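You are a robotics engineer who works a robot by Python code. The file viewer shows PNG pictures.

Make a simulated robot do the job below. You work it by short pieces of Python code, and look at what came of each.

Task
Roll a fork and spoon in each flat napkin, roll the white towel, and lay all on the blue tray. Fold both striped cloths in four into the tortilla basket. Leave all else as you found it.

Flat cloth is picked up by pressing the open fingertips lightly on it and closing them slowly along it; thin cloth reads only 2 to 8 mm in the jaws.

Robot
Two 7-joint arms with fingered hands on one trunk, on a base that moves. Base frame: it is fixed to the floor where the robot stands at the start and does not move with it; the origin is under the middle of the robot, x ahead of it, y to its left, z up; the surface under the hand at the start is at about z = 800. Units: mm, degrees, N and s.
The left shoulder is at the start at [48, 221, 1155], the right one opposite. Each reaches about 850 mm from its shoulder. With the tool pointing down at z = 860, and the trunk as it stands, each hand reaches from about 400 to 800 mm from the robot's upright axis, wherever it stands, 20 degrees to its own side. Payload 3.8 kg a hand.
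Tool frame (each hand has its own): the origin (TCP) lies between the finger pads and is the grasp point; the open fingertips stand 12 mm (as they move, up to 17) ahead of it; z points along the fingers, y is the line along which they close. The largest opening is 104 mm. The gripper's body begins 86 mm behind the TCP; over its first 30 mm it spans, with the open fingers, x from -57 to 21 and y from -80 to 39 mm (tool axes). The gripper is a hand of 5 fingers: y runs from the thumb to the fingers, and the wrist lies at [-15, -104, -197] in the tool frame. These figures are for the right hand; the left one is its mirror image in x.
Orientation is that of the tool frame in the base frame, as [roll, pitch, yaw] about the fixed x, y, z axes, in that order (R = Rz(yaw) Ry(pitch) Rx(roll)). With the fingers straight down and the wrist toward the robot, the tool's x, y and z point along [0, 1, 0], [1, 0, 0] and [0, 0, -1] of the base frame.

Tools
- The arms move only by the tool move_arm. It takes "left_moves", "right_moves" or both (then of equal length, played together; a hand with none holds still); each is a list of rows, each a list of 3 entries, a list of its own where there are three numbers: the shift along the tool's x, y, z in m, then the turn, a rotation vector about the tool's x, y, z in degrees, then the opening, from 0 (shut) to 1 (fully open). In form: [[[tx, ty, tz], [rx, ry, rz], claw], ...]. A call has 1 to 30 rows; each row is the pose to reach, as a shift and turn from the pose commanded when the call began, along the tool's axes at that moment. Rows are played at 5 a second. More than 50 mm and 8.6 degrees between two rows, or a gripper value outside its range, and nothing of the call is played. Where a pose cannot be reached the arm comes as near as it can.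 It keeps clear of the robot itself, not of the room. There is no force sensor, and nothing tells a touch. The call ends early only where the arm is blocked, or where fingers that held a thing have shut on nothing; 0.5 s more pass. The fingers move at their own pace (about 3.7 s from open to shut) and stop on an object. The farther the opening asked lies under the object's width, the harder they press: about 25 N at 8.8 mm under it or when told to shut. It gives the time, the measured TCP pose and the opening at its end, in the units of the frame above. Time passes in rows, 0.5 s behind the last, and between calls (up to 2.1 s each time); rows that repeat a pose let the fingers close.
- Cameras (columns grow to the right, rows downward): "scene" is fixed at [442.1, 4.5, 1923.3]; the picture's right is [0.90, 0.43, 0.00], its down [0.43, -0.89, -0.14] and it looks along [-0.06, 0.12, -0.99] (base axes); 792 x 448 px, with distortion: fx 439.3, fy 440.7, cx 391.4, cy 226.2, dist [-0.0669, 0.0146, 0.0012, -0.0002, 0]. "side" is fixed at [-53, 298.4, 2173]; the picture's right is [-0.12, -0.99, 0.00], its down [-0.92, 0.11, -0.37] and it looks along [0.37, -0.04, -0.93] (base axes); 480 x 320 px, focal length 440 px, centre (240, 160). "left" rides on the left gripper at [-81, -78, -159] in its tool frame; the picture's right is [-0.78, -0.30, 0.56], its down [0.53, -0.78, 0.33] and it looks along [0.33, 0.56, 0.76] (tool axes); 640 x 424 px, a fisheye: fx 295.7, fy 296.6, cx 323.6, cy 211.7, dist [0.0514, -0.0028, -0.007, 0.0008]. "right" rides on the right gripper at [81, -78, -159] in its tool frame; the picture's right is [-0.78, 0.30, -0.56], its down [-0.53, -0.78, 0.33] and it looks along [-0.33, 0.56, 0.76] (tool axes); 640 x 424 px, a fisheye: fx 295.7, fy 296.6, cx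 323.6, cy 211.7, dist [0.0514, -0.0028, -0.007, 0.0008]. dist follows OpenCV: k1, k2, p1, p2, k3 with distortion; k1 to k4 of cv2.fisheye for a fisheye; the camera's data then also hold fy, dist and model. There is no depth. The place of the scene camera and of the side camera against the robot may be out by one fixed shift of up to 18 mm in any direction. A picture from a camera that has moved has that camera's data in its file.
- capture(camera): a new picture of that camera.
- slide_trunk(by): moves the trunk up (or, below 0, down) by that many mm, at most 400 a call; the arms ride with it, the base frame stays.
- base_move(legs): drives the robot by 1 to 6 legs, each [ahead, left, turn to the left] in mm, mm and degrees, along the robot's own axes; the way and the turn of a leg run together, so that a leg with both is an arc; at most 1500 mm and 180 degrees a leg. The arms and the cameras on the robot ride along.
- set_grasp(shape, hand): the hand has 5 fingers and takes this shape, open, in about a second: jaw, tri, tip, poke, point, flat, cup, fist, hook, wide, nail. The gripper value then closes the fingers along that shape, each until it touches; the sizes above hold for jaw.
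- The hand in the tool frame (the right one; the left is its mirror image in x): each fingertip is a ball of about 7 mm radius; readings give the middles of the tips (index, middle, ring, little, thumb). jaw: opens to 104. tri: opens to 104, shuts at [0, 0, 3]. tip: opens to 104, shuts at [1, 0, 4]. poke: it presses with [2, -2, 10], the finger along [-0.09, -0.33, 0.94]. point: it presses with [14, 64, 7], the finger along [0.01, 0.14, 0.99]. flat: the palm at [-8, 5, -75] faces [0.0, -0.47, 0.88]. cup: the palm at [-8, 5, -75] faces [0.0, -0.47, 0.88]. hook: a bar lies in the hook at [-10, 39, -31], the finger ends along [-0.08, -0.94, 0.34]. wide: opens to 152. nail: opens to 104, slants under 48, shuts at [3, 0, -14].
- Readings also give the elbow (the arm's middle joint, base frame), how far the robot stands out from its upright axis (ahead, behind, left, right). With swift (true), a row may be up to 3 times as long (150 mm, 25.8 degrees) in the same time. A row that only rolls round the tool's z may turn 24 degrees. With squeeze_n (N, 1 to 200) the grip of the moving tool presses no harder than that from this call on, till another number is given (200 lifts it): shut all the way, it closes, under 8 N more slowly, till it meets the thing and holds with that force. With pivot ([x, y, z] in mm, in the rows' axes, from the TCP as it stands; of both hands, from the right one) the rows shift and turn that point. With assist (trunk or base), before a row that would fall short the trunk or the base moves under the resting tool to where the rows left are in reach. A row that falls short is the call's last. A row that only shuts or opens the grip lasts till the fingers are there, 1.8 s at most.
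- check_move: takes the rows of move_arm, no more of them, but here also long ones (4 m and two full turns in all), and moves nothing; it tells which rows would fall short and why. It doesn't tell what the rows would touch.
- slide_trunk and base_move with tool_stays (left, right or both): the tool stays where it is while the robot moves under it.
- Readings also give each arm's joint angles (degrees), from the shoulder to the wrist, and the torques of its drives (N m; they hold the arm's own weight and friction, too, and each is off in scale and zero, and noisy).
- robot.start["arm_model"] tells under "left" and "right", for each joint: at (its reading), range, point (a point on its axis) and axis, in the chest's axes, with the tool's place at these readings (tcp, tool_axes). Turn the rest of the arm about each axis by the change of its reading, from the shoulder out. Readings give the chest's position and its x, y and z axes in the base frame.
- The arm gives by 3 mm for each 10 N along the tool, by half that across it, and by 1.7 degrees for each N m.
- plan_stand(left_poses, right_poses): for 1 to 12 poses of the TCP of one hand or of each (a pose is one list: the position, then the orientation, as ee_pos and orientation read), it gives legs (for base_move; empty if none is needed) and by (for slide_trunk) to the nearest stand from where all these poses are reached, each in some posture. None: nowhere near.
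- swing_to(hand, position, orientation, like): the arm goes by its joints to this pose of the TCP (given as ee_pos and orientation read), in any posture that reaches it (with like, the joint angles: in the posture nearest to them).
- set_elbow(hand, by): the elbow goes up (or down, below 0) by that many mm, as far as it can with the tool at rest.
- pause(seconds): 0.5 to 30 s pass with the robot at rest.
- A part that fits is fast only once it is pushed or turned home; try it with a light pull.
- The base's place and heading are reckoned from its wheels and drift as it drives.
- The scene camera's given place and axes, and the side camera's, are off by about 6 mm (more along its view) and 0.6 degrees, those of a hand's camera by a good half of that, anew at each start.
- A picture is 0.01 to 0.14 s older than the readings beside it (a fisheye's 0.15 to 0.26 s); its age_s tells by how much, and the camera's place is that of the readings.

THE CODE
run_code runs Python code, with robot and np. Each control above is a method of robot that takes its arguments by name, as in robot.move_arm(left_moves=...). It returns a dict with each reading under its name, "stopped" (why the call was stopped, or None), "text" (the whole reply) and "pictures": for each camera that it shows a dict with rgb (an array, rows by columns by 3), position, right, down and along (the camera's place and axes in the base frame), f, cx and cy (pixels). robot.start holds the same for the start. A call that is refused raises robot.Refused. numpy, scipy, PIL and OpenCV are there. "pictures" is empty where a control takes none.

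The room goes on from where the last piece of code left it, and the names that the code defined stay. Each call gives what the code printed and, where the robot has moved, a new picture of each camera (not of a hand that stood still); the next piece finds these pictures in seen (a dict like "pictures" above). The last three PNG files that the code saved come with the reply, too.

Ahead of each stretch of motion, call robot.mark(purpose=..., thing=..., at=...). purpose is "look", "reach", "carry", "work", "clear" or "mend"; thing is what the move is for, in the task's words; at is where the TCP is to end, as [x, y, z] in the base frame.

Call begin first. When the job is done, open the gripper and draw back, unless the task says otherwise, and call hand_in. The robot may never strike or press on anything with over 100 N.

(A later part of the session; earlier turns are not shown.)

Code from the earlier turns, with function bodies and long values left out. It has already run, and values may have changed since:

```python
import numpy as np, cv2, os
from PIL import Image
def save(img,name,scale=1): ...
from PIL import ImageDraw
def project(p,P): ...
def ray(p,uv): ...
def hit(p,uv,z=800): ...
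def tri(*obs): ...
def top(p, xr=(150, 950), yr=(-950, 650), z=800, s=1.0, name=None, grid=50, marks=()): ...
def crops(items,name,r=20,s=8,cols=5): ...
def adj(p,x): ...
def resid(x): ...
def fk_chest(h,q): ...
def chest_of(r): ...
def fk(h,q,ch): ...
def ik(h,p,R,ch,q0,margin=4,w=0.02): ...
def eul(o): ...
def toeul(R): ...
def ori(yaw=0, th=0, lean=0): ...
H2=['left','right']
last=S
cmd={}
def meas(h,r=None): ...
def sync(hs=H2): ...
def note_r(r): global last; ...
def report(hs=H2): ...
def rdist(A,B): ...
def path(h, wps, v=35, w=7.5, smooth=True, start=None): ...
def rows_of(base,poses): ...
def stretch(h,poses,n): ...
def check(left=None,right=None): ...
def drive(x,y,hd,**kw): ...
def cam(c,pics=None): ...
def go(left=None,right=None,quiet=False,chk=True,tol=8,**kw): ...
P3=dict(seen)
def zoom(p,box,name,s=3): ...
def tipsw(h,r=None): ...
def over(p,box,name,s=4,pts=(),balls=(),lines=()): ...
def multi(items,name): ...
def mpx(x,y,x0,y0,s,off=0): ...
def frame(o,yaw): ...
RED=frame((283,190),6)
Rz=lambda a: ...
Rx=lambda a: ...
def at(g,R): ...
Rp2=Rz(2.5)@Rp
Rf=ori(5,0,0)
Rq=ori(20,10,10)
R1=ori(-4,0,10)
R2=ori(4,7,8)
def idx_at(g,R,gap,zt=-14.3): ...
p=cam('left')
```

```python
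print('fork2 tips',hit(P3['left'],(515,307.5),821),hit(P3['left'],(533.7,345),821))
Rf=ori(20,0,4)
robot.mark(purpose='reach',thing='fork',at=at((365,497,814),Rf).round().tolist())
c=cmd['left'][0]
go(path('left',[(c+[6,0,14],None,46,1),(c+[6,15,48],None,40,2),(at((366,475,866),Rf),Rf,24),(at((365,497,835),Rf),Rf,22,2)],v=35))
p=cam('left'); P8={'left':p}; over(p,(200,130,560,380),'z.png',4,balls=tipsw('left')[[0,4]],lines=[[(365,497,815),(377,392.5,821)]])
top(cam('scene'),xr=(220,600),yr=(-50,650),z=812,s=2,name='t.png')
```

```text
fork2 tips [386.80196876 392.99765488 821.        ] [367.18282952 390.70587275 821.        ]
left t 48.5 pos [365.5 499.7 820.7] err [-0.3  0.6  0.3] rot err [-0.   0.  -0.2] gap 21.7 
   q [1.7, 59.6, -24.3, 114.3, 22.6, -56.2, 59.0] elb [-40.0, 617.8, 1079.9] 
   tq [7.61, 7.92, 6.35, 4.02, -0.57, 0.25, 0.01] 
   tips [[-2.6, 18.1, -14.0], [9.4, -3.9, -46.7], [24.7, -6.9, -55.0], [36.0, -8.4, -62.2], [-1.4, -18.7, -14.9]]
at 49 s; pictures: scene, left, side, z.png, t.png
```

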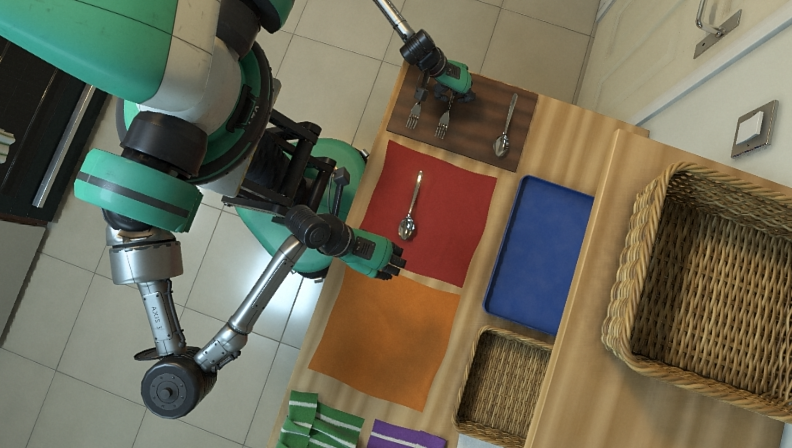

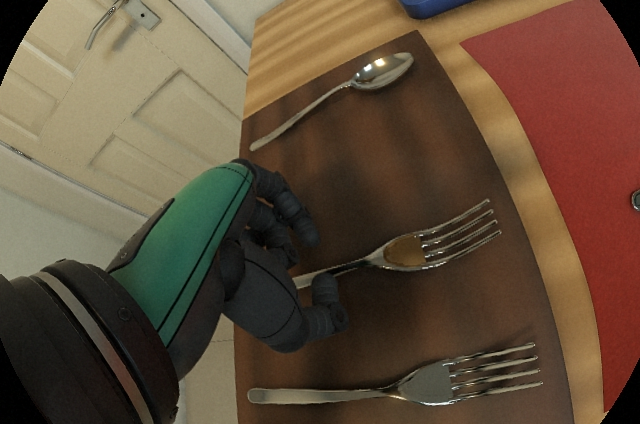

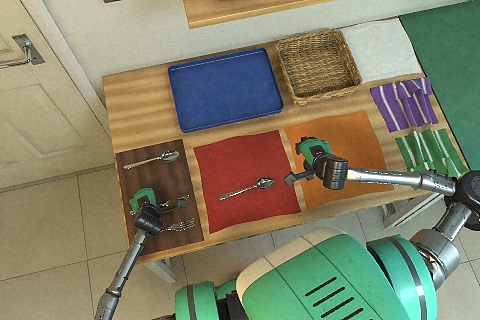

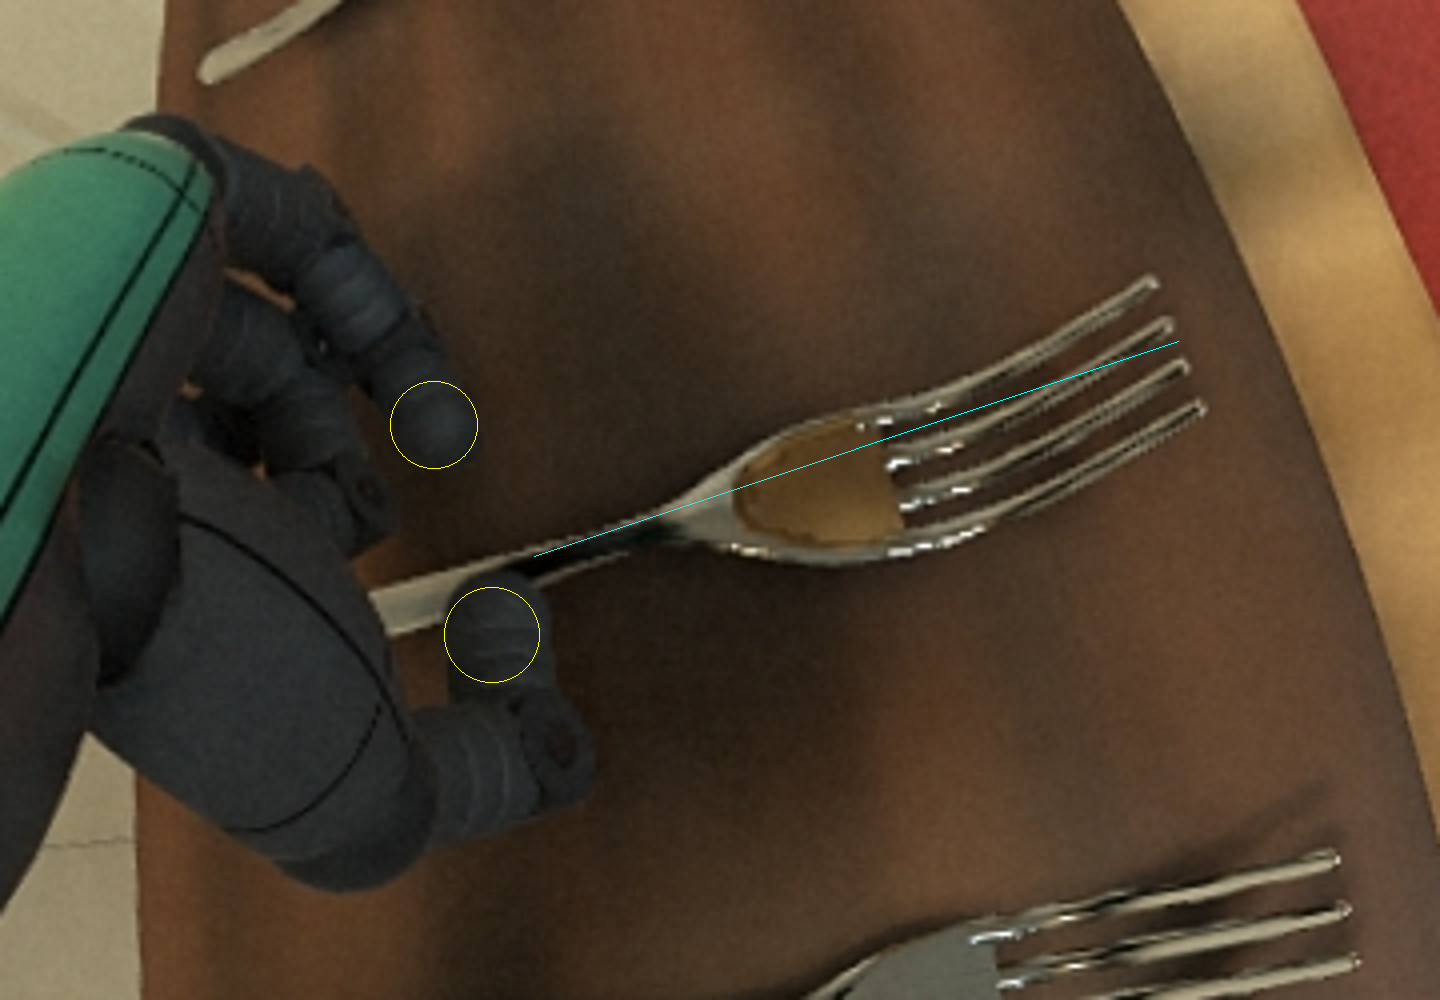

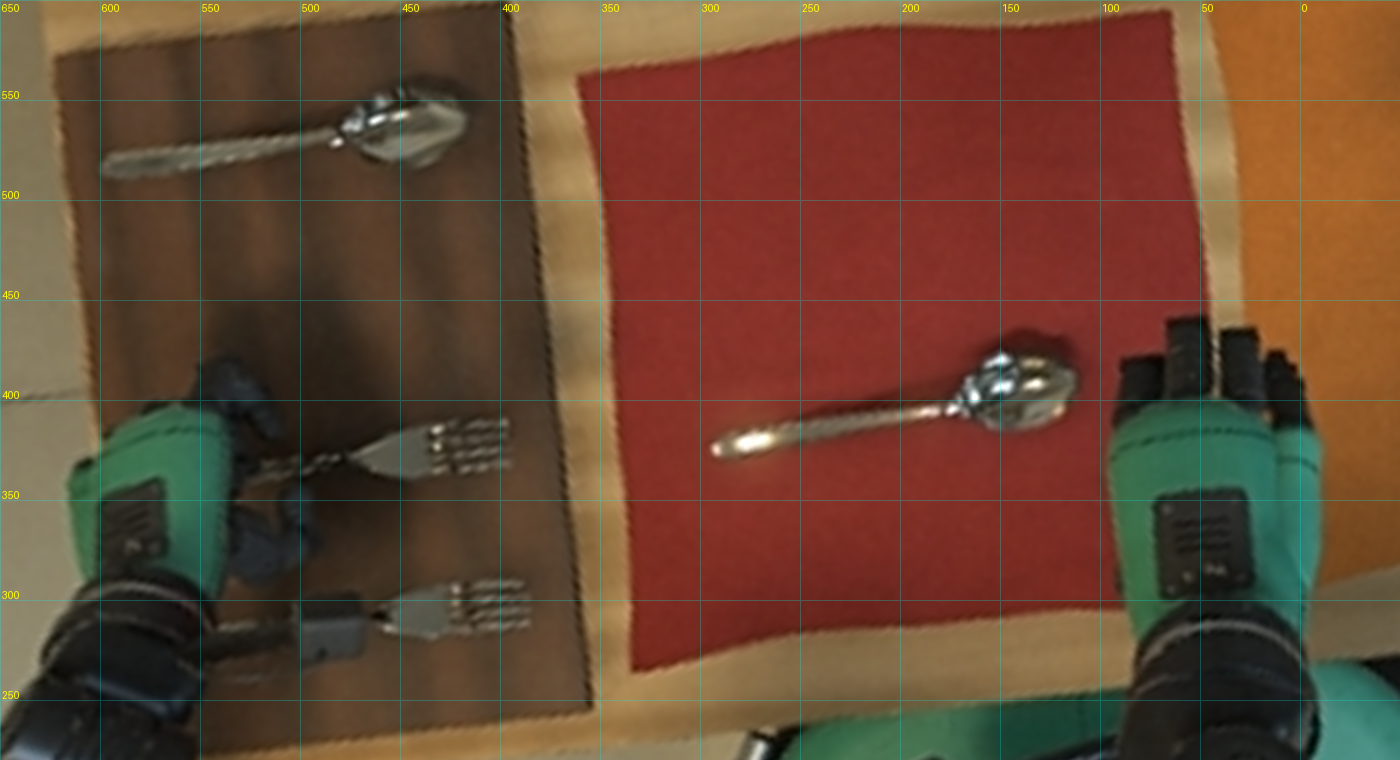

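```python
go(path('left',[(at((364.5,494,814),Rf),Rf,18,3),(None,None,0,4)]),squeeze_n=8)
robot.mark(purpose='carry',thing='fork',at=at(RED(80,5,816),Rf).round().tolist())
Rf2=ori(20,0,10)
go(path('left',[(at((364.5,494,846),Rf2),Rf2,0,4)]))
p=cam('left'); over(p,(200,130,560,380),'z.png',3,balls=tipsw('left')[[0,4]])
sc=cam('scene'); sd=cam('side'); pr=cam('right')
multi([(sc,(410,50,490,150),6),(sd,(110,170,200,240),6),(pr,(0,40,120,150),5)],'m.png')
```

```text
left t 51.8 pos [365.9 496.6 798.7] err [ 0.6  0.5 -0.7] rot err [ 0.1  0.  -0.2] gap 5.3 
   q [1.8, 56.8, -26.0, 111.4, 19.7, -54.5, 58.8] elb [-40.0, 609.0, 1067.0] 
   tq [8.01, 7.58, 6.1, 3.99, -0.49, 0.34, 0.0] 
   tips [[-4.4, 8.4, -13.8], [8.9, -4.3, -53.8], [25.2, -6.7, -61.8], [36.0, -6.8, -67.8], [-2.5, -10.3, -16.5]]
left t 53.0 pos [365.8 494.6 831.4] err [-0.1 -0.1  0.1] rot err [-0.1 -0.  -0.1] gap 2.7 
   q [-1.7, 62.3, -20.7, 115.3, 27.8, -50.5, 60.4] elb [-48.1, 625.0, 1092.2] 
   tq [7.42, 8.64, 6.39, 3.23, -0.36, 0.57, -0.07] 
   tips [[-4.4, 8.4, -13.8], [9.0, -1.9, -58.7], [25.4, -4.4, -65.1], [36.9, -5.2, -70.9], [-2.9, -9.7, -16.1]]
at 53 s; pictures: scene, left, side, z.png, m.png
```

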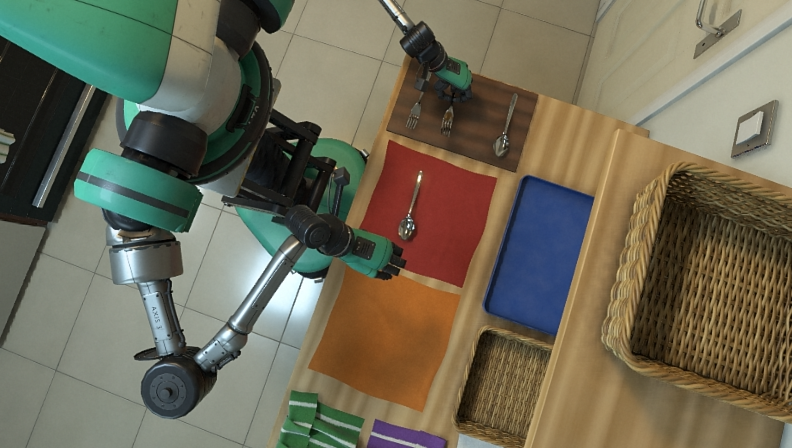

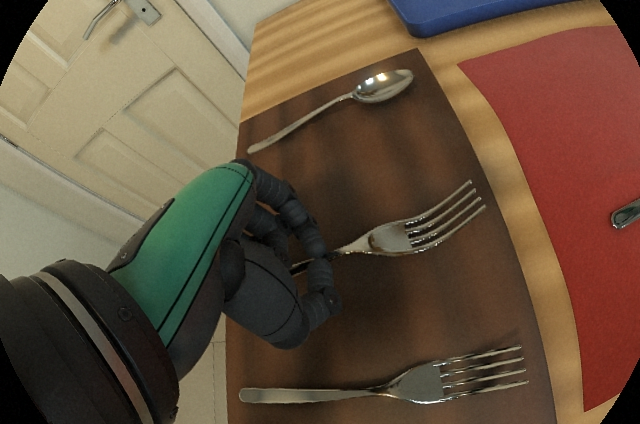

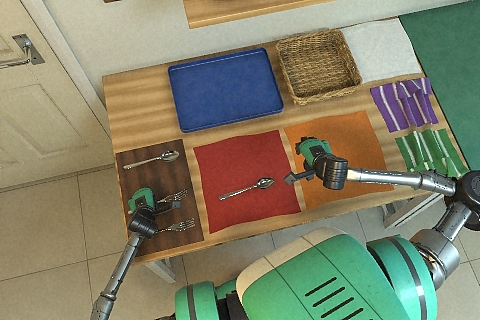

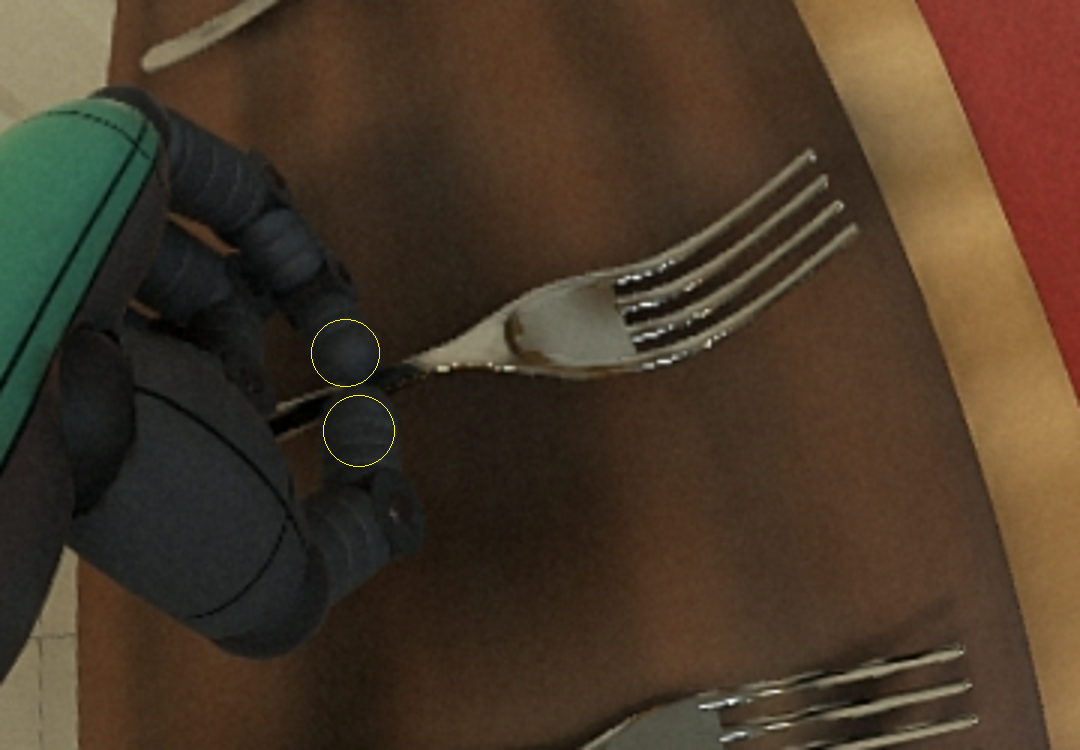

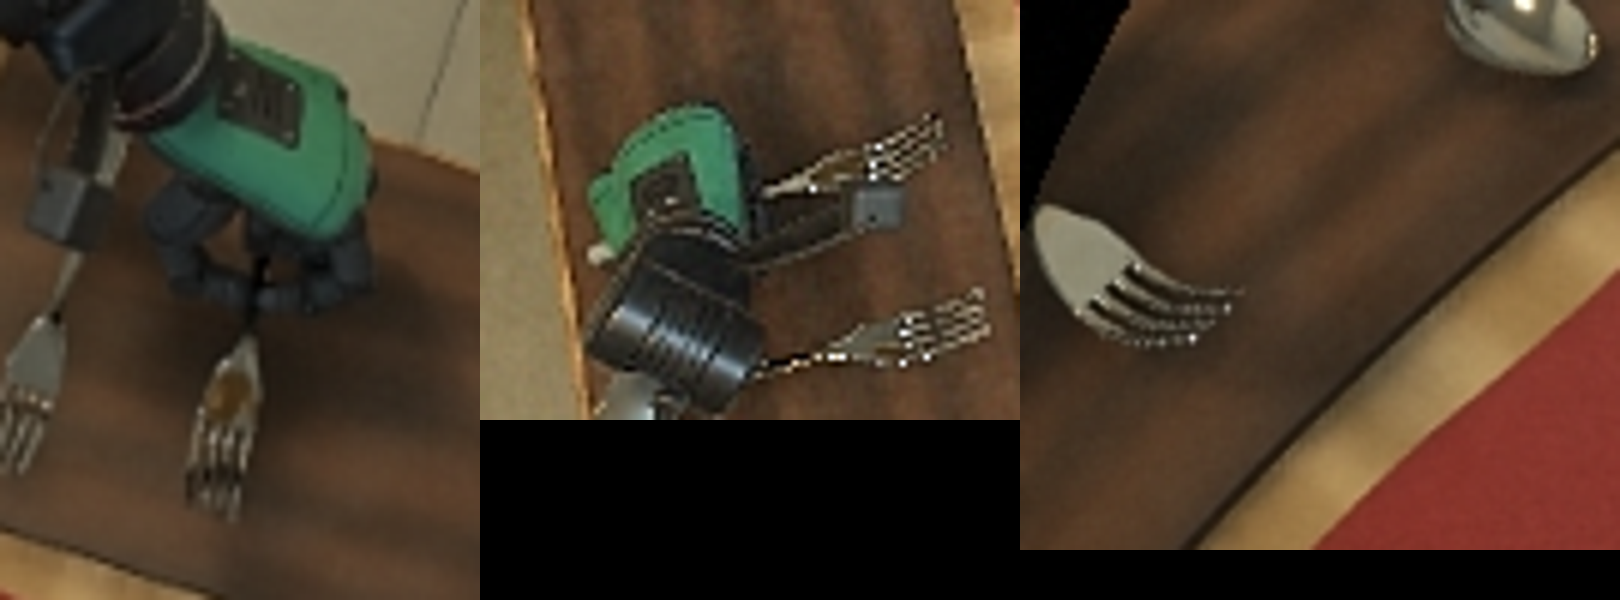

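```python
tipf=tri((p,(478,193.5)),(sc,mpx(212,512,410,50,6)),(pr,mpx(1218,315,0,40,5,1020))); print(tipf)
g=tipsw('left')[[0,4]].mean(0); d=g-tipf[0]; fy=np.degrees(np.arctan2(-d[0],d[1])); print(g,fy)
Rg=Rz(9-fy)@ori(20,0,5)
robot.mark(purpose='carry',thing='fork',at=at(RED(80,5,813),Rg).round().tolist())
go(path('left',[(at((362,430,852),Rf2),Rf2,0,3),(at(RED(80,25,843),Rg),Rg,0,8),(at(RED(80,5,826),Rg),Rg,0,2),(at(RED(80,5,813),Rg),Rg,0,2)],v=28))
p=cam('left'); over(p,(200,130,560,380),'z.png',3,balls=tipsw('left')[[0,4]])
top(cam('scene'),xr=(220,600),yr=(-50,450),z=812,s=2,name='t.png')
```

```text
(array([394.5, 394.8, 841.3]), array([1.6, 3.1, 3. ]))
[365.51956091 493.46507151 846.75841109] 16.368854178129226
left t 56.4 pos [364.  204.5 801.3] err [ 0.8 -0.6  2.9] rot err [-0.1 -0.5  0. ] gap 3.0 
   q [16.0, 20.3, -53.1, 108.8, -8.6, -78.0, 65.3] elb [34.8, 458.2, 967.8] 
   tq [6.34, -0.31, 1.86, 4.01, -0.27, -0.11, -0.06] 
   tips [[-4.4, 8.4, -13.8], [9.4, -2.4, -57.5], [24.8, -4.2, -64.1], [37.2, -5.4, -68.0], [-2.9, -9.7, -16.1]]
at 57 s; pictures: scene, left, side, z.png, t.png
```

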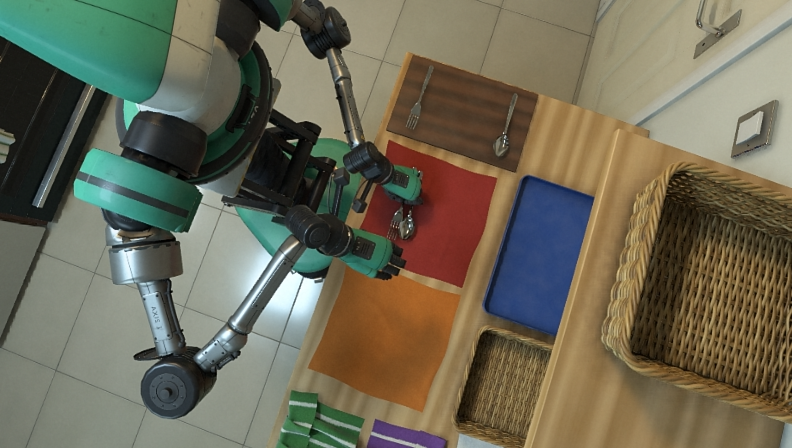

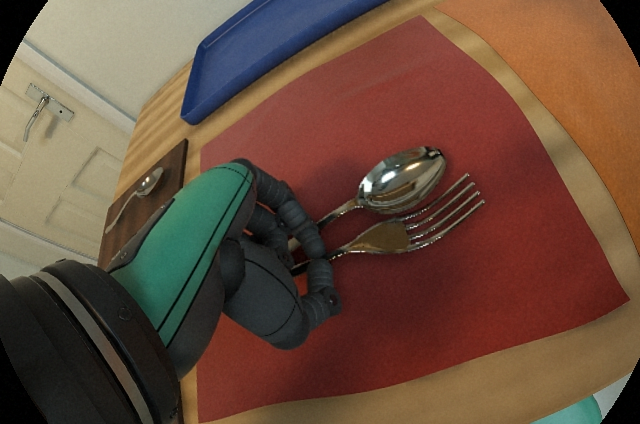

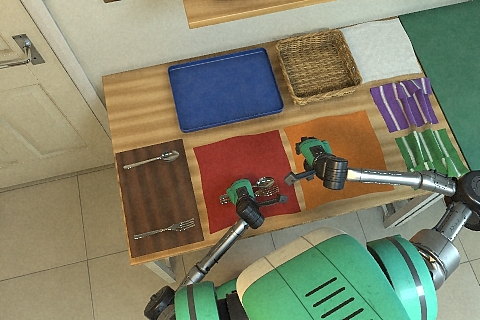

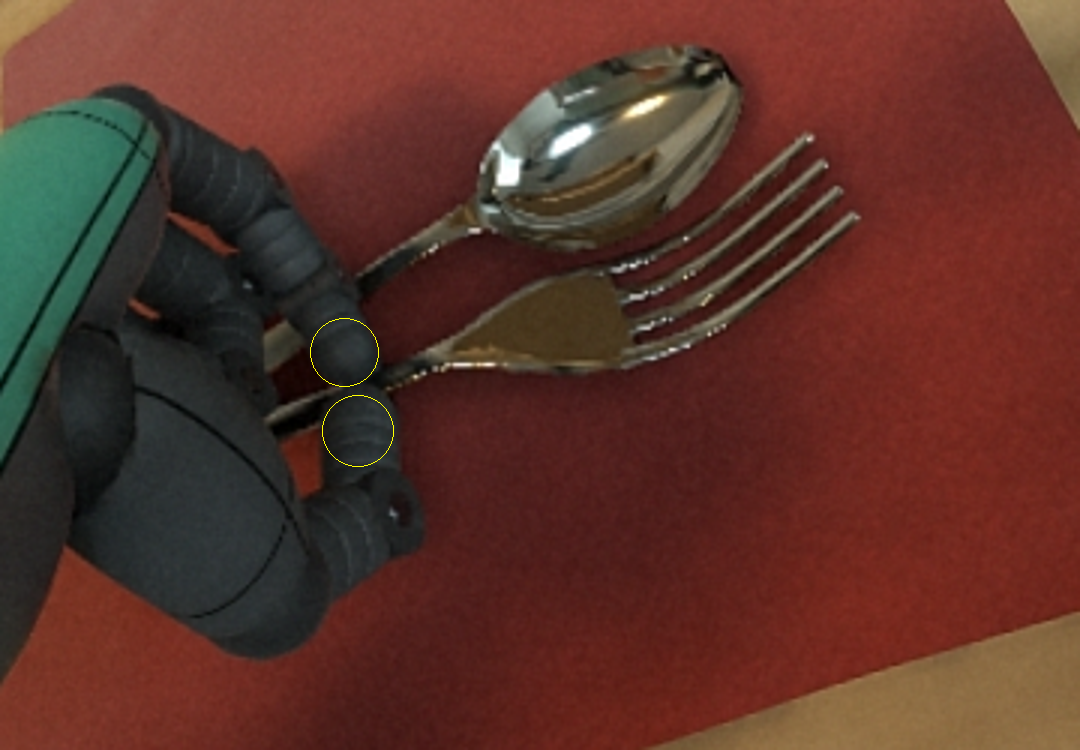

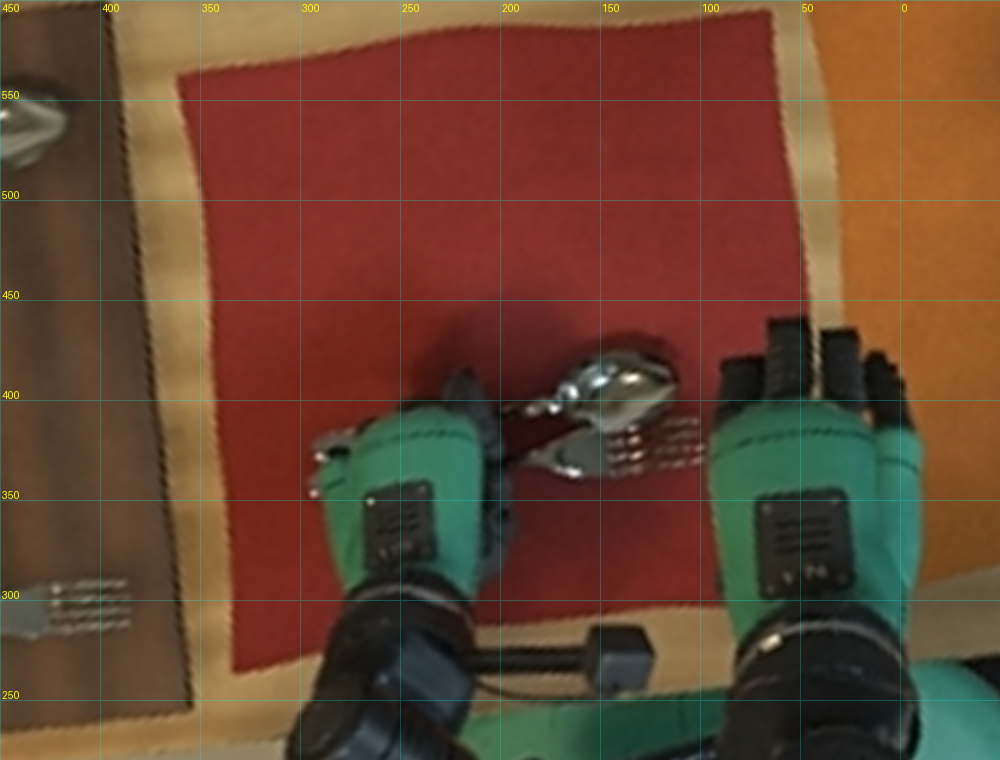

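```python
robot.mark(purpose='clear',thing='fork',at=at(RED(76,5,845),Rg).round().tolist())
go(path('left',[(at(RED(79,5,817),Rg),Rg,5,1),(at(RED(76,5,817),Rg),Rg,20,4),(at(RED(76,5,845),Rg),Rg,24,3)],smooth=False))
p=cam('left'); over(p,(200,130,560,380),'z.png',3,balls=tipsw('left')[[0,4]])
top(cam('scene'),xr=(220,600),yr=(-50,450),z=812,s=2,name='t.png')
```

```text
left t 59.1 pos [359.7 204.9 830.1] err [ 0.5  0.3 -0.3] rot err [-0.1 -0.1  0.1] gap 24.3 
   q [17.2, 20.8, -52.7, 113.6, -6.8, -83.3, 64.2] elb [40.1, 461.0, 970.1] 
   tq [9.23, -1.38, 3.22, 5.72, -0.6, 0.26, -0.08] 
   tips [[-2.2, 20.1, -13.9], [8.2, -4.4, -46.7], [24.8, -7.0, -54.8], [36.6, -8.2, -61.1], [-2.9, -19.3, -15.1]]
at 59 s; pictures: scene, left, side, z.png, t.png
```

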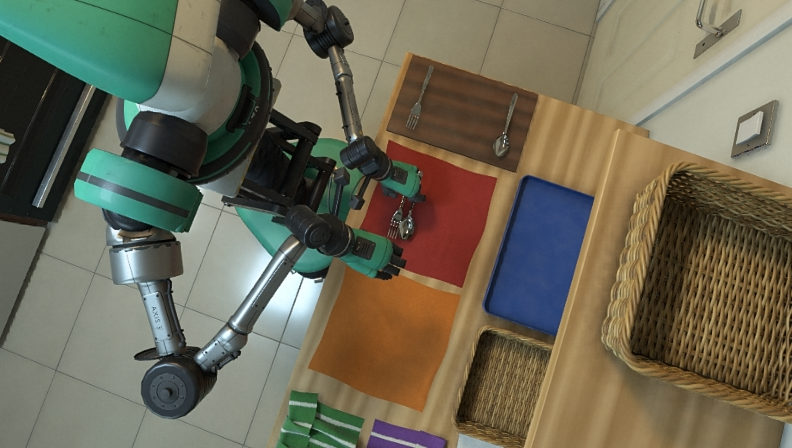

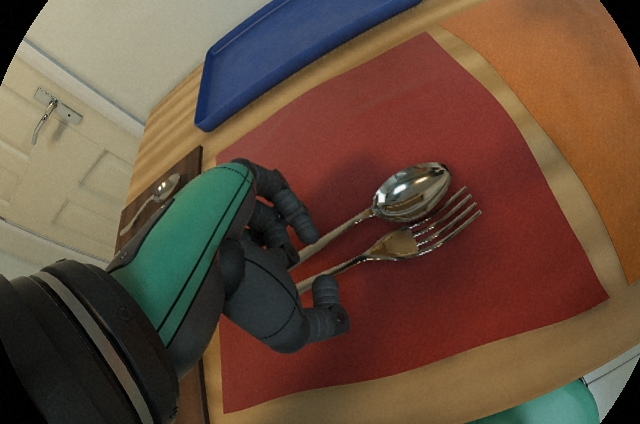

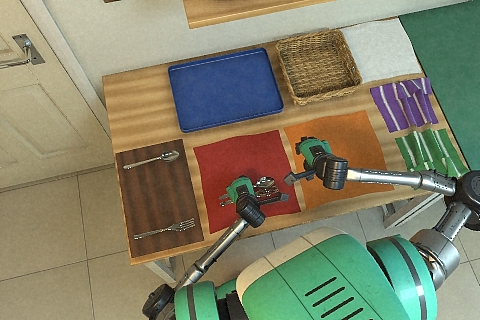

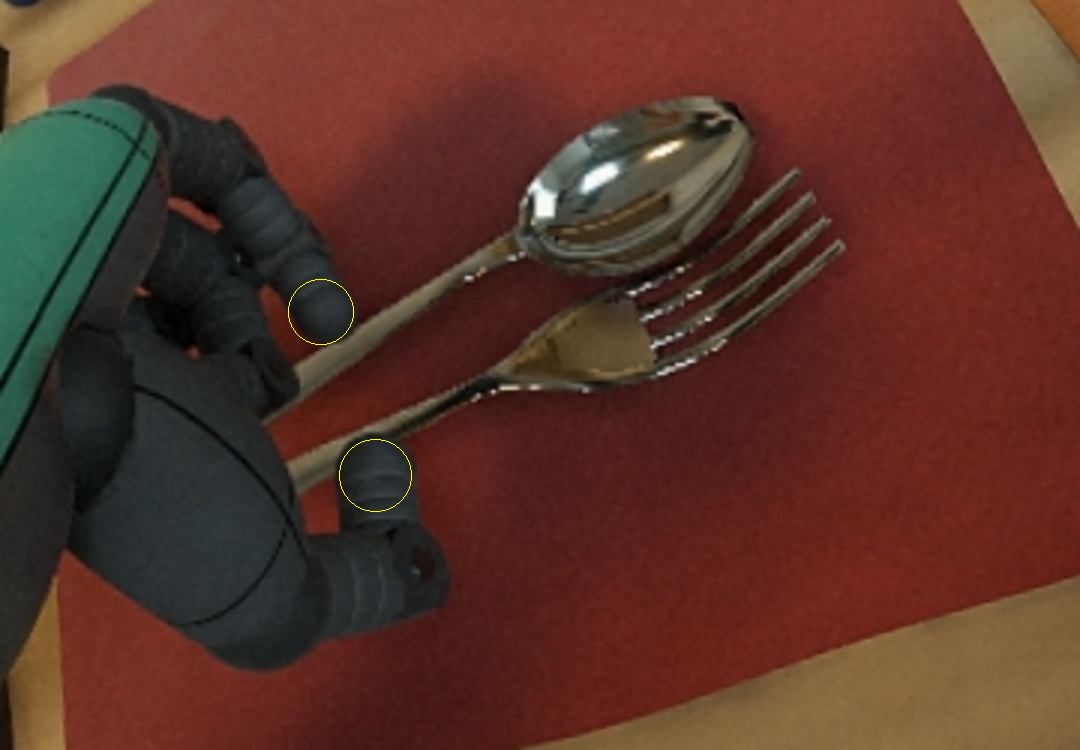

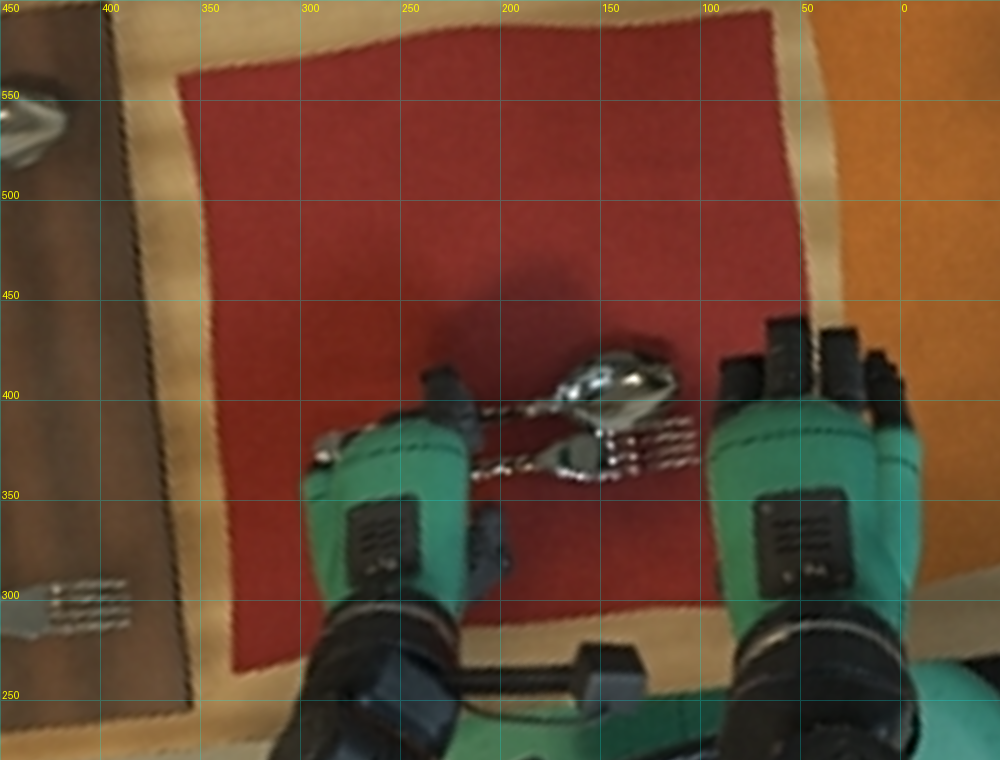

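```python
def both(fr,u,z,th=0,gap=None,d=108,lean=4,yaw=6,du=(0,0),dz=(0,0),n=None,v0=0):
    return [(fr(u+du[0],v0+d,z+dz[0]),ori(yaw,th,lean),gap,n),(fr(u+du[1],v0-d,z+dz[1]),ori(yaw,th,-lean),gap,n)]
def go2(wps,v=30,w=7.5,smooth=True,**kw):
    # same rows per leg for both hands
    W=[[],[]]; cur=[list(cmd['left']),list(cmd['right'])]
    for pair in wps:
        n=1
        for i in (0,1):
            p,R,g,m=pair[i]; n=max(n,m or 1,int(np.ceil(max(np.linalg.norm(p-cur[i][0])/v,rdist(R,cur[i][1])/w)))); cur[i]=[p,R,g]
        for i in (0,1): W[i].append(pair[i][:3]+(n,))
    return go(path('left',W[0],v,w,smooth),path('right',W[1],v,w,smooth),**kw)
robot.mark(purpose='reach',thing='red napkin',at=RED(26,108,815).round().tolist())
go2([both(RED,30,865,2,None,d=115)])
r=robot.set_grasp(shape='jaw',hand='left'); note_r(r); cmd['left'][2]=104
go2([both(RED,26,826,2,30,d=110,n=12)],squeeze_n=20)
pl=cam('left'); pr=cam('right')
def views(z=803,box=None,name='v.png'):
    pl=cam('left'); pr=cam('right')
    over(pl,(160,60,640,424),'a_.txt.png',1.7,balls=tipsw('left')[[0,1,4]]); over(pr,(0,60,480,424),'b_.txt.png',1.7,balls=tipsw('right')[[0,1,4]])
    a=Image.open('a_.txt.png'); b=Image.open('b_.txt.png'); o=Image.new('RGB',(a.width*2,a.height)); o.paste(a,(0,0)); o.paste(b,(a.width,0)); a.close(); b.close(); os.remove('a_.txt.png'); os.remove('b_.txt.png'); o.save(name)
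    return pl,pr
pl,pr=views()
```

```text
left t 61.1 pos [300.  307.6 865. ] err [-0.8  0.1  0. ] rot err [ 0.1 -0.1  0.1] gap 24.3 
   q [5.2, 46.7, -41.6, 135.6, 3.5, -75.9, 60.7] elb [-28.0, 571.8, 1024.9] 
   tq [6.87, 3.59, 3.88, 5.39, -0.61, 0.24, -0.06] 
   tips [[-2.2, 20.1, -13.9], [8.2, -4.4, -46.7], [24.8, -7.0, -54.8], [36.6, -8.2, -61.1], [-2.8, -20.4, -15.0]]
right t 61.1 pos [325.2  78.6 865.4] err [ 0.3 -0.2  0.4] rot err [ 0.  -0.2  0.1] gap 59.3 
   q [88.4, 50.5, -125.2, 134.9, -164.1, 70.1, -69.8] elb [235.9, -255.2, 1204.7] 
   tq [6.96, 0.88, 7.54, 0.75, -0.75, -0.07, -0.03] 
   tips [[6.2, 37.2, 3.7], [-10.5, 36.8, 3.9], [-26.9, 36.5, 0.1], [-41.4, 38.6, -12.3], [-0.1, -38.4, 2.9]]
left t 65.1 pos [297.1 302.8 826. ] err [-0.3  0.7  0. ] rot err [ 0.1 -0.1  0.1] gap 29.3 
   q [2.9, 45.0, -44.4, 130.3, -1.7, -70.7, 62.3] elb [-37.0, 563.9, 1017.9] 
   tq [6.27, 3.41, 3.84, 5.81, -0.62, 0.33, -0.03] 
   tips [[-5.3, 22.1, 3.4], [11.0, 22.2, 4.1], [27.4, 23.7, 0.1], [42.9, 25.0, -12.6], [0.2, -22.2, 3.0]]
right t 65.1 pos [321.   84.9 827.5] err [0.6 1.6 1.5] rot err [-0.2  0.4 -0.5] gap 30.4 
   q [102.6, 29.9, -146.3, 129.6, -164.1, 65.0, -44.9] elb [286.9, -171.0, 1258.0] 
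   tq [8.46, 0.09, 5.41, -0.16, -0.64, 0.07, 0.0] 
   tips [[5.9, 20.5, 4.5], [-11.2, 21.9, 3.3], [-27.3, 22.8, 0.3], [-43.6, 24.9, -12.6], [-0.5, -19.5, 1.9]]
at 65 s; pictures: scene, right, left, side, v.png
```

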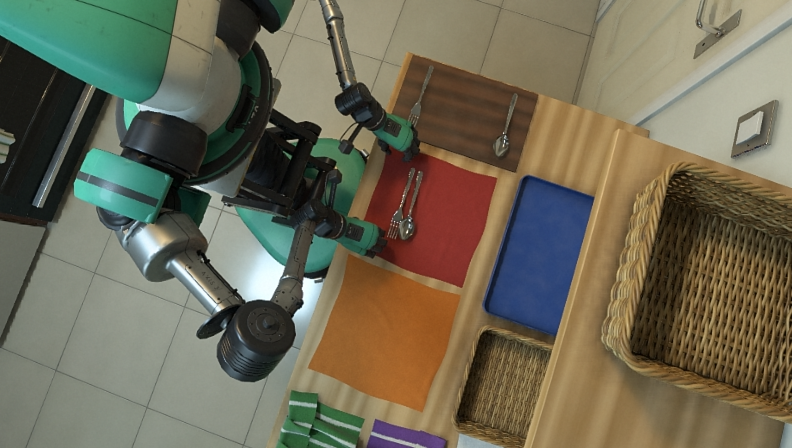

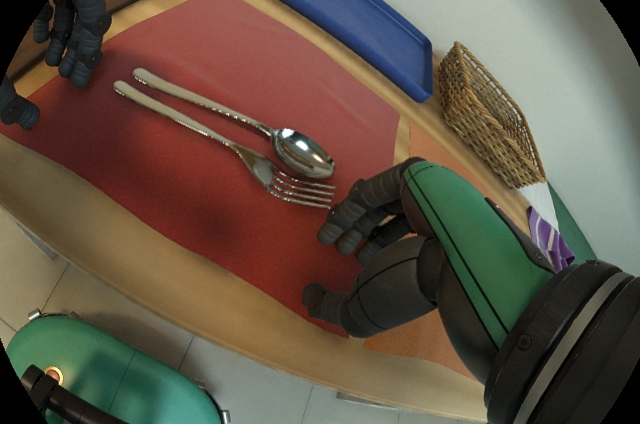

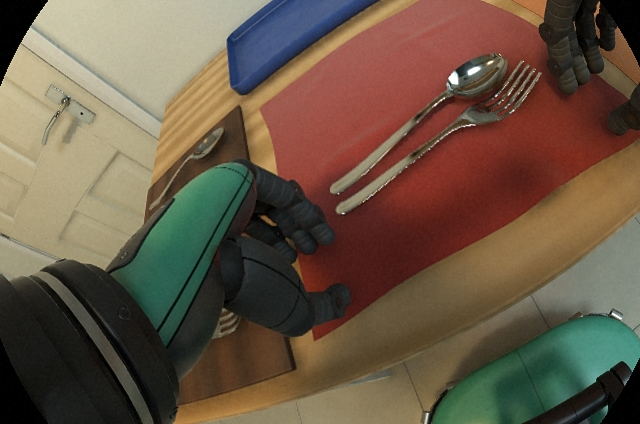

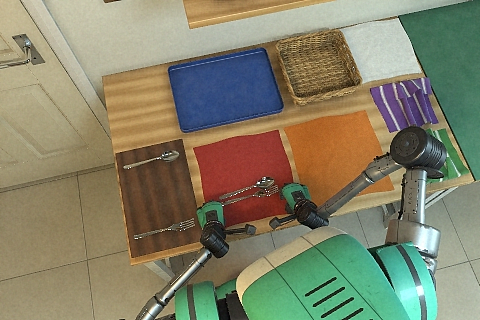

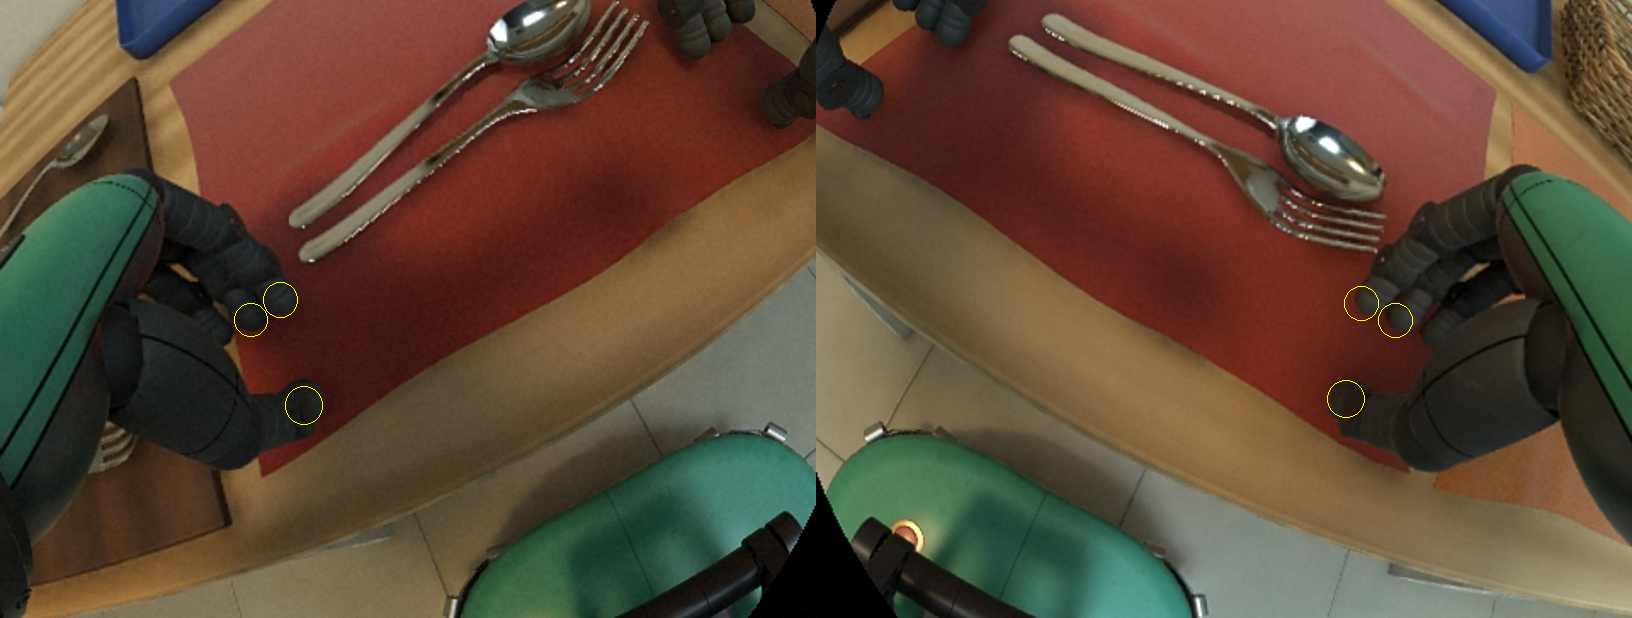

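```python
r=robot.set_elbow(hand='right',by=-240); note_r(r); report(['right'])
pl,pr=cam('left'),cam('right')
def uvz(fr,P):
    O=fr(0,0,0); U=fr(1,0,0)-O; V=fr(0,1,0)-O; P=np.asarray(P,float)-O; return np.stack([P@U,P@V,P[...,2]],-1)
def topf(p,fr,ur,vr,z,s=2,grid=20,marks=()):
    Hh=int((ur[1]-ur[0])*s); W=int((vr[1]-vr[0])*s); O=fr(0,0,z); U=fr(1,0,z)-O; V=fr(0,1,z)-O
    uu=ur[1]-(np.arange(Hh)+.5)/s; vv=vr[1]-(np.arange(W)+.5)/s
    P=O+uu[:,None,None]*U+vv[None,:,None]*V
    uv=project(p,P).astype(np.float32); img=cv2.remap(p['rgb'],uv[...,0],uv[...,1],cv2.INTER_CUBIC)
    im=Image.fromarray(img).convert('RGBA'); ov=Image.new('RGBA',im.size,(0,0,0,0)); d=ImageDraw.Draw(ov)
    for x in range(int(np.ceil(ur[0]/grid))*grid,int(ur[1])+1,grid):
        r=(ur[1]-x)*s; d.line([(0,r),(W,r)],fill=(0,255,255,45)); d.text((2,r-11),str(x),fill=(255,255,0,255))
    for y in range(int(np.ceil(vr[0]/grid))*grid,int(vr[1])+1,grid):
        c=(vr[1]-y)*s; d.line([(c,0),(c,Hh)],fill=(0,255,255,45)); d.text((c+2,2),str(y),fill=(255,255,0,255))
    for m in marks:
        c=(vr[1]-m[1])*s; r=(ur[1]-m[0])*s; d.ellipse([c-7*s,r-7*s,c+7*s,r+7*s],outline=(255,0,255,255))
    return Image.alpha_composite(im,ov).convert('RGB')
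def hcat(ims,name):
    o=Image.new('RGB',(sum(i.width for i in ims),max(i.height for i in ims))); x=0
    for i in ims: o.paste(i,(x,0)); x+=i.width
    o.save(name)
def tops(fr,ur,vr,z,cs=('left','right'),s=2,name='t.png',grid=20,mk=True):
    M=np.vstack([uvz(fr,tipsw(h)[[0,1,2,4]]) for h in H2]) if mk else ()
    hcat([topf(cam(c),fr,ur,vr,z,s,grid,M) for c in cs],name)
tops(RED,(-60,200),(-190,190),802)
```

```text
right t 65.5 pos [320.9  84.8 827.4] err [0.5 1.5 1.4] rot err [-0.2  0.4 -0.4] gap 31.5 
   q [102.6, 29.9, -146.3, 129.6, -164.1, 65.0, -44.9] elb [286.9, -171.0, 1258.0] 
   tq [8.48, 0.18, 5.49, -0.28, -0.65, 0.09, 0.01] 
   tips [[5.9, 21.4, 4.5], [-11.2, 21.9, 3.3], [-27.3, 22.8, 0.3], [-43.6, 24.9, -12.6], [-1.1, -23.1, 3.0]]
at 66 s; pictures: scene, side, t.png
```

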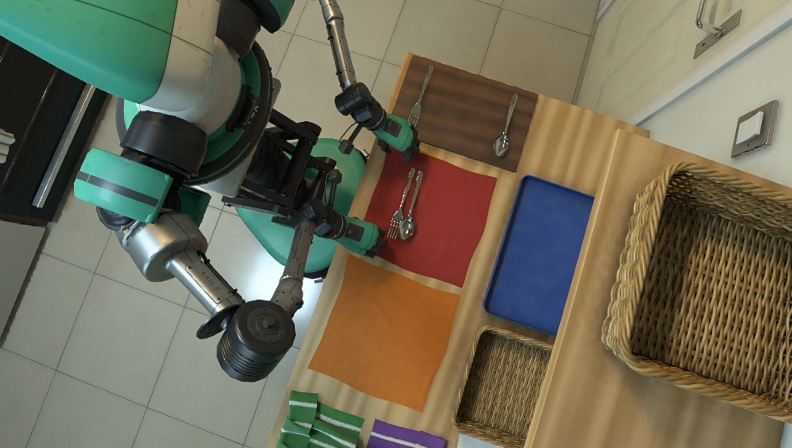

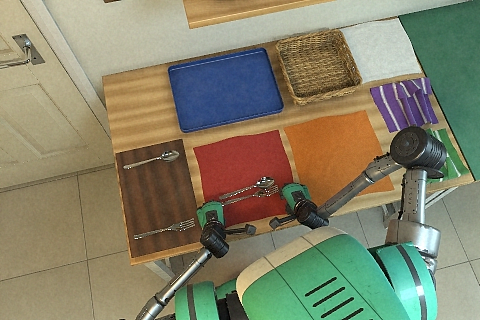

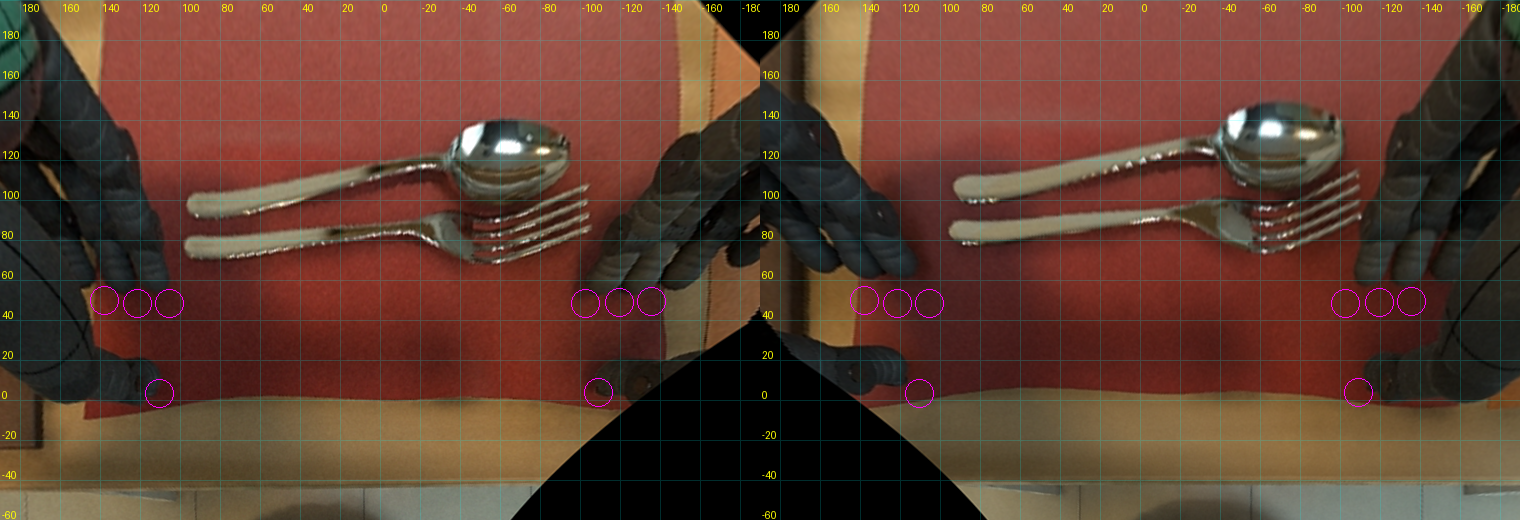

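```python
print(last['text'][-400:])
ch=chest_of(last); qL=np.array(last['left_joint angles']); qR=np.array(last['right_joint angles'])
print(fk('right',qL,ch)[0],RED(26,-110,826))
for A in [RED(26,-110,900),RED(60,-170,900)]:
    qa,e=ik('right',A,ori(6,2,-4),ch,qR); qb,e2=ik('right',RED(26,-110,880),ori(6,2,-4),ch,qL); print(qa.round(),e,qb.round(),e2)
    for t in np.linspace(0,1,11):
        a,B,pts=fk('right',qa+(qb-qa)*t,ch); print(round(t,1),a.round(),'wrist',pts[5].round(),'elbow',pts[3].round())
```

```text
48, 0.18, 5.49, -0.28, -0.65, 0.09, 0.01]
right_elbow: [286.9, -171.0, 1258.0]
right hand out of reach, approached as far as the arm can: row 1
trunk travel left (down, up): [-312.0, 144.0]
robot x, y, heading: [-39.2, 150.1, 6.0]
stands out: [410.0, 350.0, 490.0, 420.0]
chest position: [-51.5, 146.8, 1241.1]
chest axes: [[0.9925, 0.1087, -0.0562], [-0.1088, 0.9941, 0.0], [0.0558, 0.0061, 0.9984]]
[322.67051099  69.87821017 825.70890891] [320.35570024  83.32033155 826.        ]
[ 114.   37. -143.  139. -155.   65.  -53.] 0.0037865871483759796 [  7.  43. -43. 137.   2. -81.  60.] 0.0031953970795937695
0.0 [320.  83. 900.] wrist [ 213.   43. 1092.] elbow [ 264. -205. 1302.]
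0.1 [216. 158. 886.] wrist [ 197.   67. 1089.] elbow [ 272. -203. 1261.]
0.2 [133. 231. 927.] wrist [ 184.   87. 1091.] elbow [ 272. -203. 1220.]
0.3 [  96.  290. 1005.] wrist [ 175.  101. 1095.] elbow [ 265. -204. 1179.]
0.4 [ 115.  326. 1088.] wrist [ 172.  110. 1101.] elbow [ 252. -207. 1141.]
0.5 [ 180.  333. 1145.] wrist [ 174.  114. 1105.] elbow [ 232. -211. 1106.]
0.6 [ 265.  312. 1156.] wrist [ 180.  111. 1106.] elbow [ 207. -216. 1076.]
0.7 [ 339.  268. 1117.] wrist [ 189.  102. 1104.] elbow [ 177. -222. 1051.]
0.8 [ 379.  209. 1043.] wrist [ 199.   88. 1097.] elbow [ 143. -230. 1031.]
0.9 [372. 145. 956.] wrist [ 207.   68. 1086.] elbow [ 106. -238. 1019.]
1.0 [320.  83. 880.] wrist [ 213.   43. 1072.] elbow [  69. -247. 1013.]
[ 113.   57. -143.  136. -157.   57.  -71.] 0.012241597657872026 [  7.  43. -43. 137.   2. -81.  60.] 0.0031953970795937695
0.0 [360.  27. 900.] wrist [ 253.  -13. 1092.] elbow [ 210. -282. 1277.]
0.1 [279. 116. 892.] wrist [ 242.   11. 1086.] elbow [ 221. -274. 1249.]
0.2 [214. 197. 932.] wrist [ 230.   33. 1083.] elbow [ 227. -267. 1218.]
0.3 [ 187.  257. 1001.] wrist [ 220.   51. 1082.] elbow [ 227. -261. 1186.]
0.4 [ 204.  289. 1072.] wrist [ 211.   66. 1083.] elbow [ 221. -256. 1154.]
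0.5 [ 256.  291. 1120.] wrist [ 205.   76. 1085.] elbow [ 209. -252. 1122.]
0.6 [ 320.  267. 1127.] wrist [ 203.   81. 1088.] elbow [ 191. -249. 1092.]
0.7 [ 373.  225. 1091.] wrist [ 203.   80. 1088.] elbow [ 168. -247. 1065.]
0.8 [ 395.  176. 1024.] wrist [ 206.   74. 1087.] elbow [ 139. -246. 1042.]
0.9 [376. 127. 947.] wrist [ 210.   61. 1081.] elbow [ 105. -246. 1024.]
1.0 [320.  83. 880.] wrist [ 213.   43. 1072.] elbow [  69. -247. 1013.]
at 66 s; pictures: none, as the robot has not moved
```

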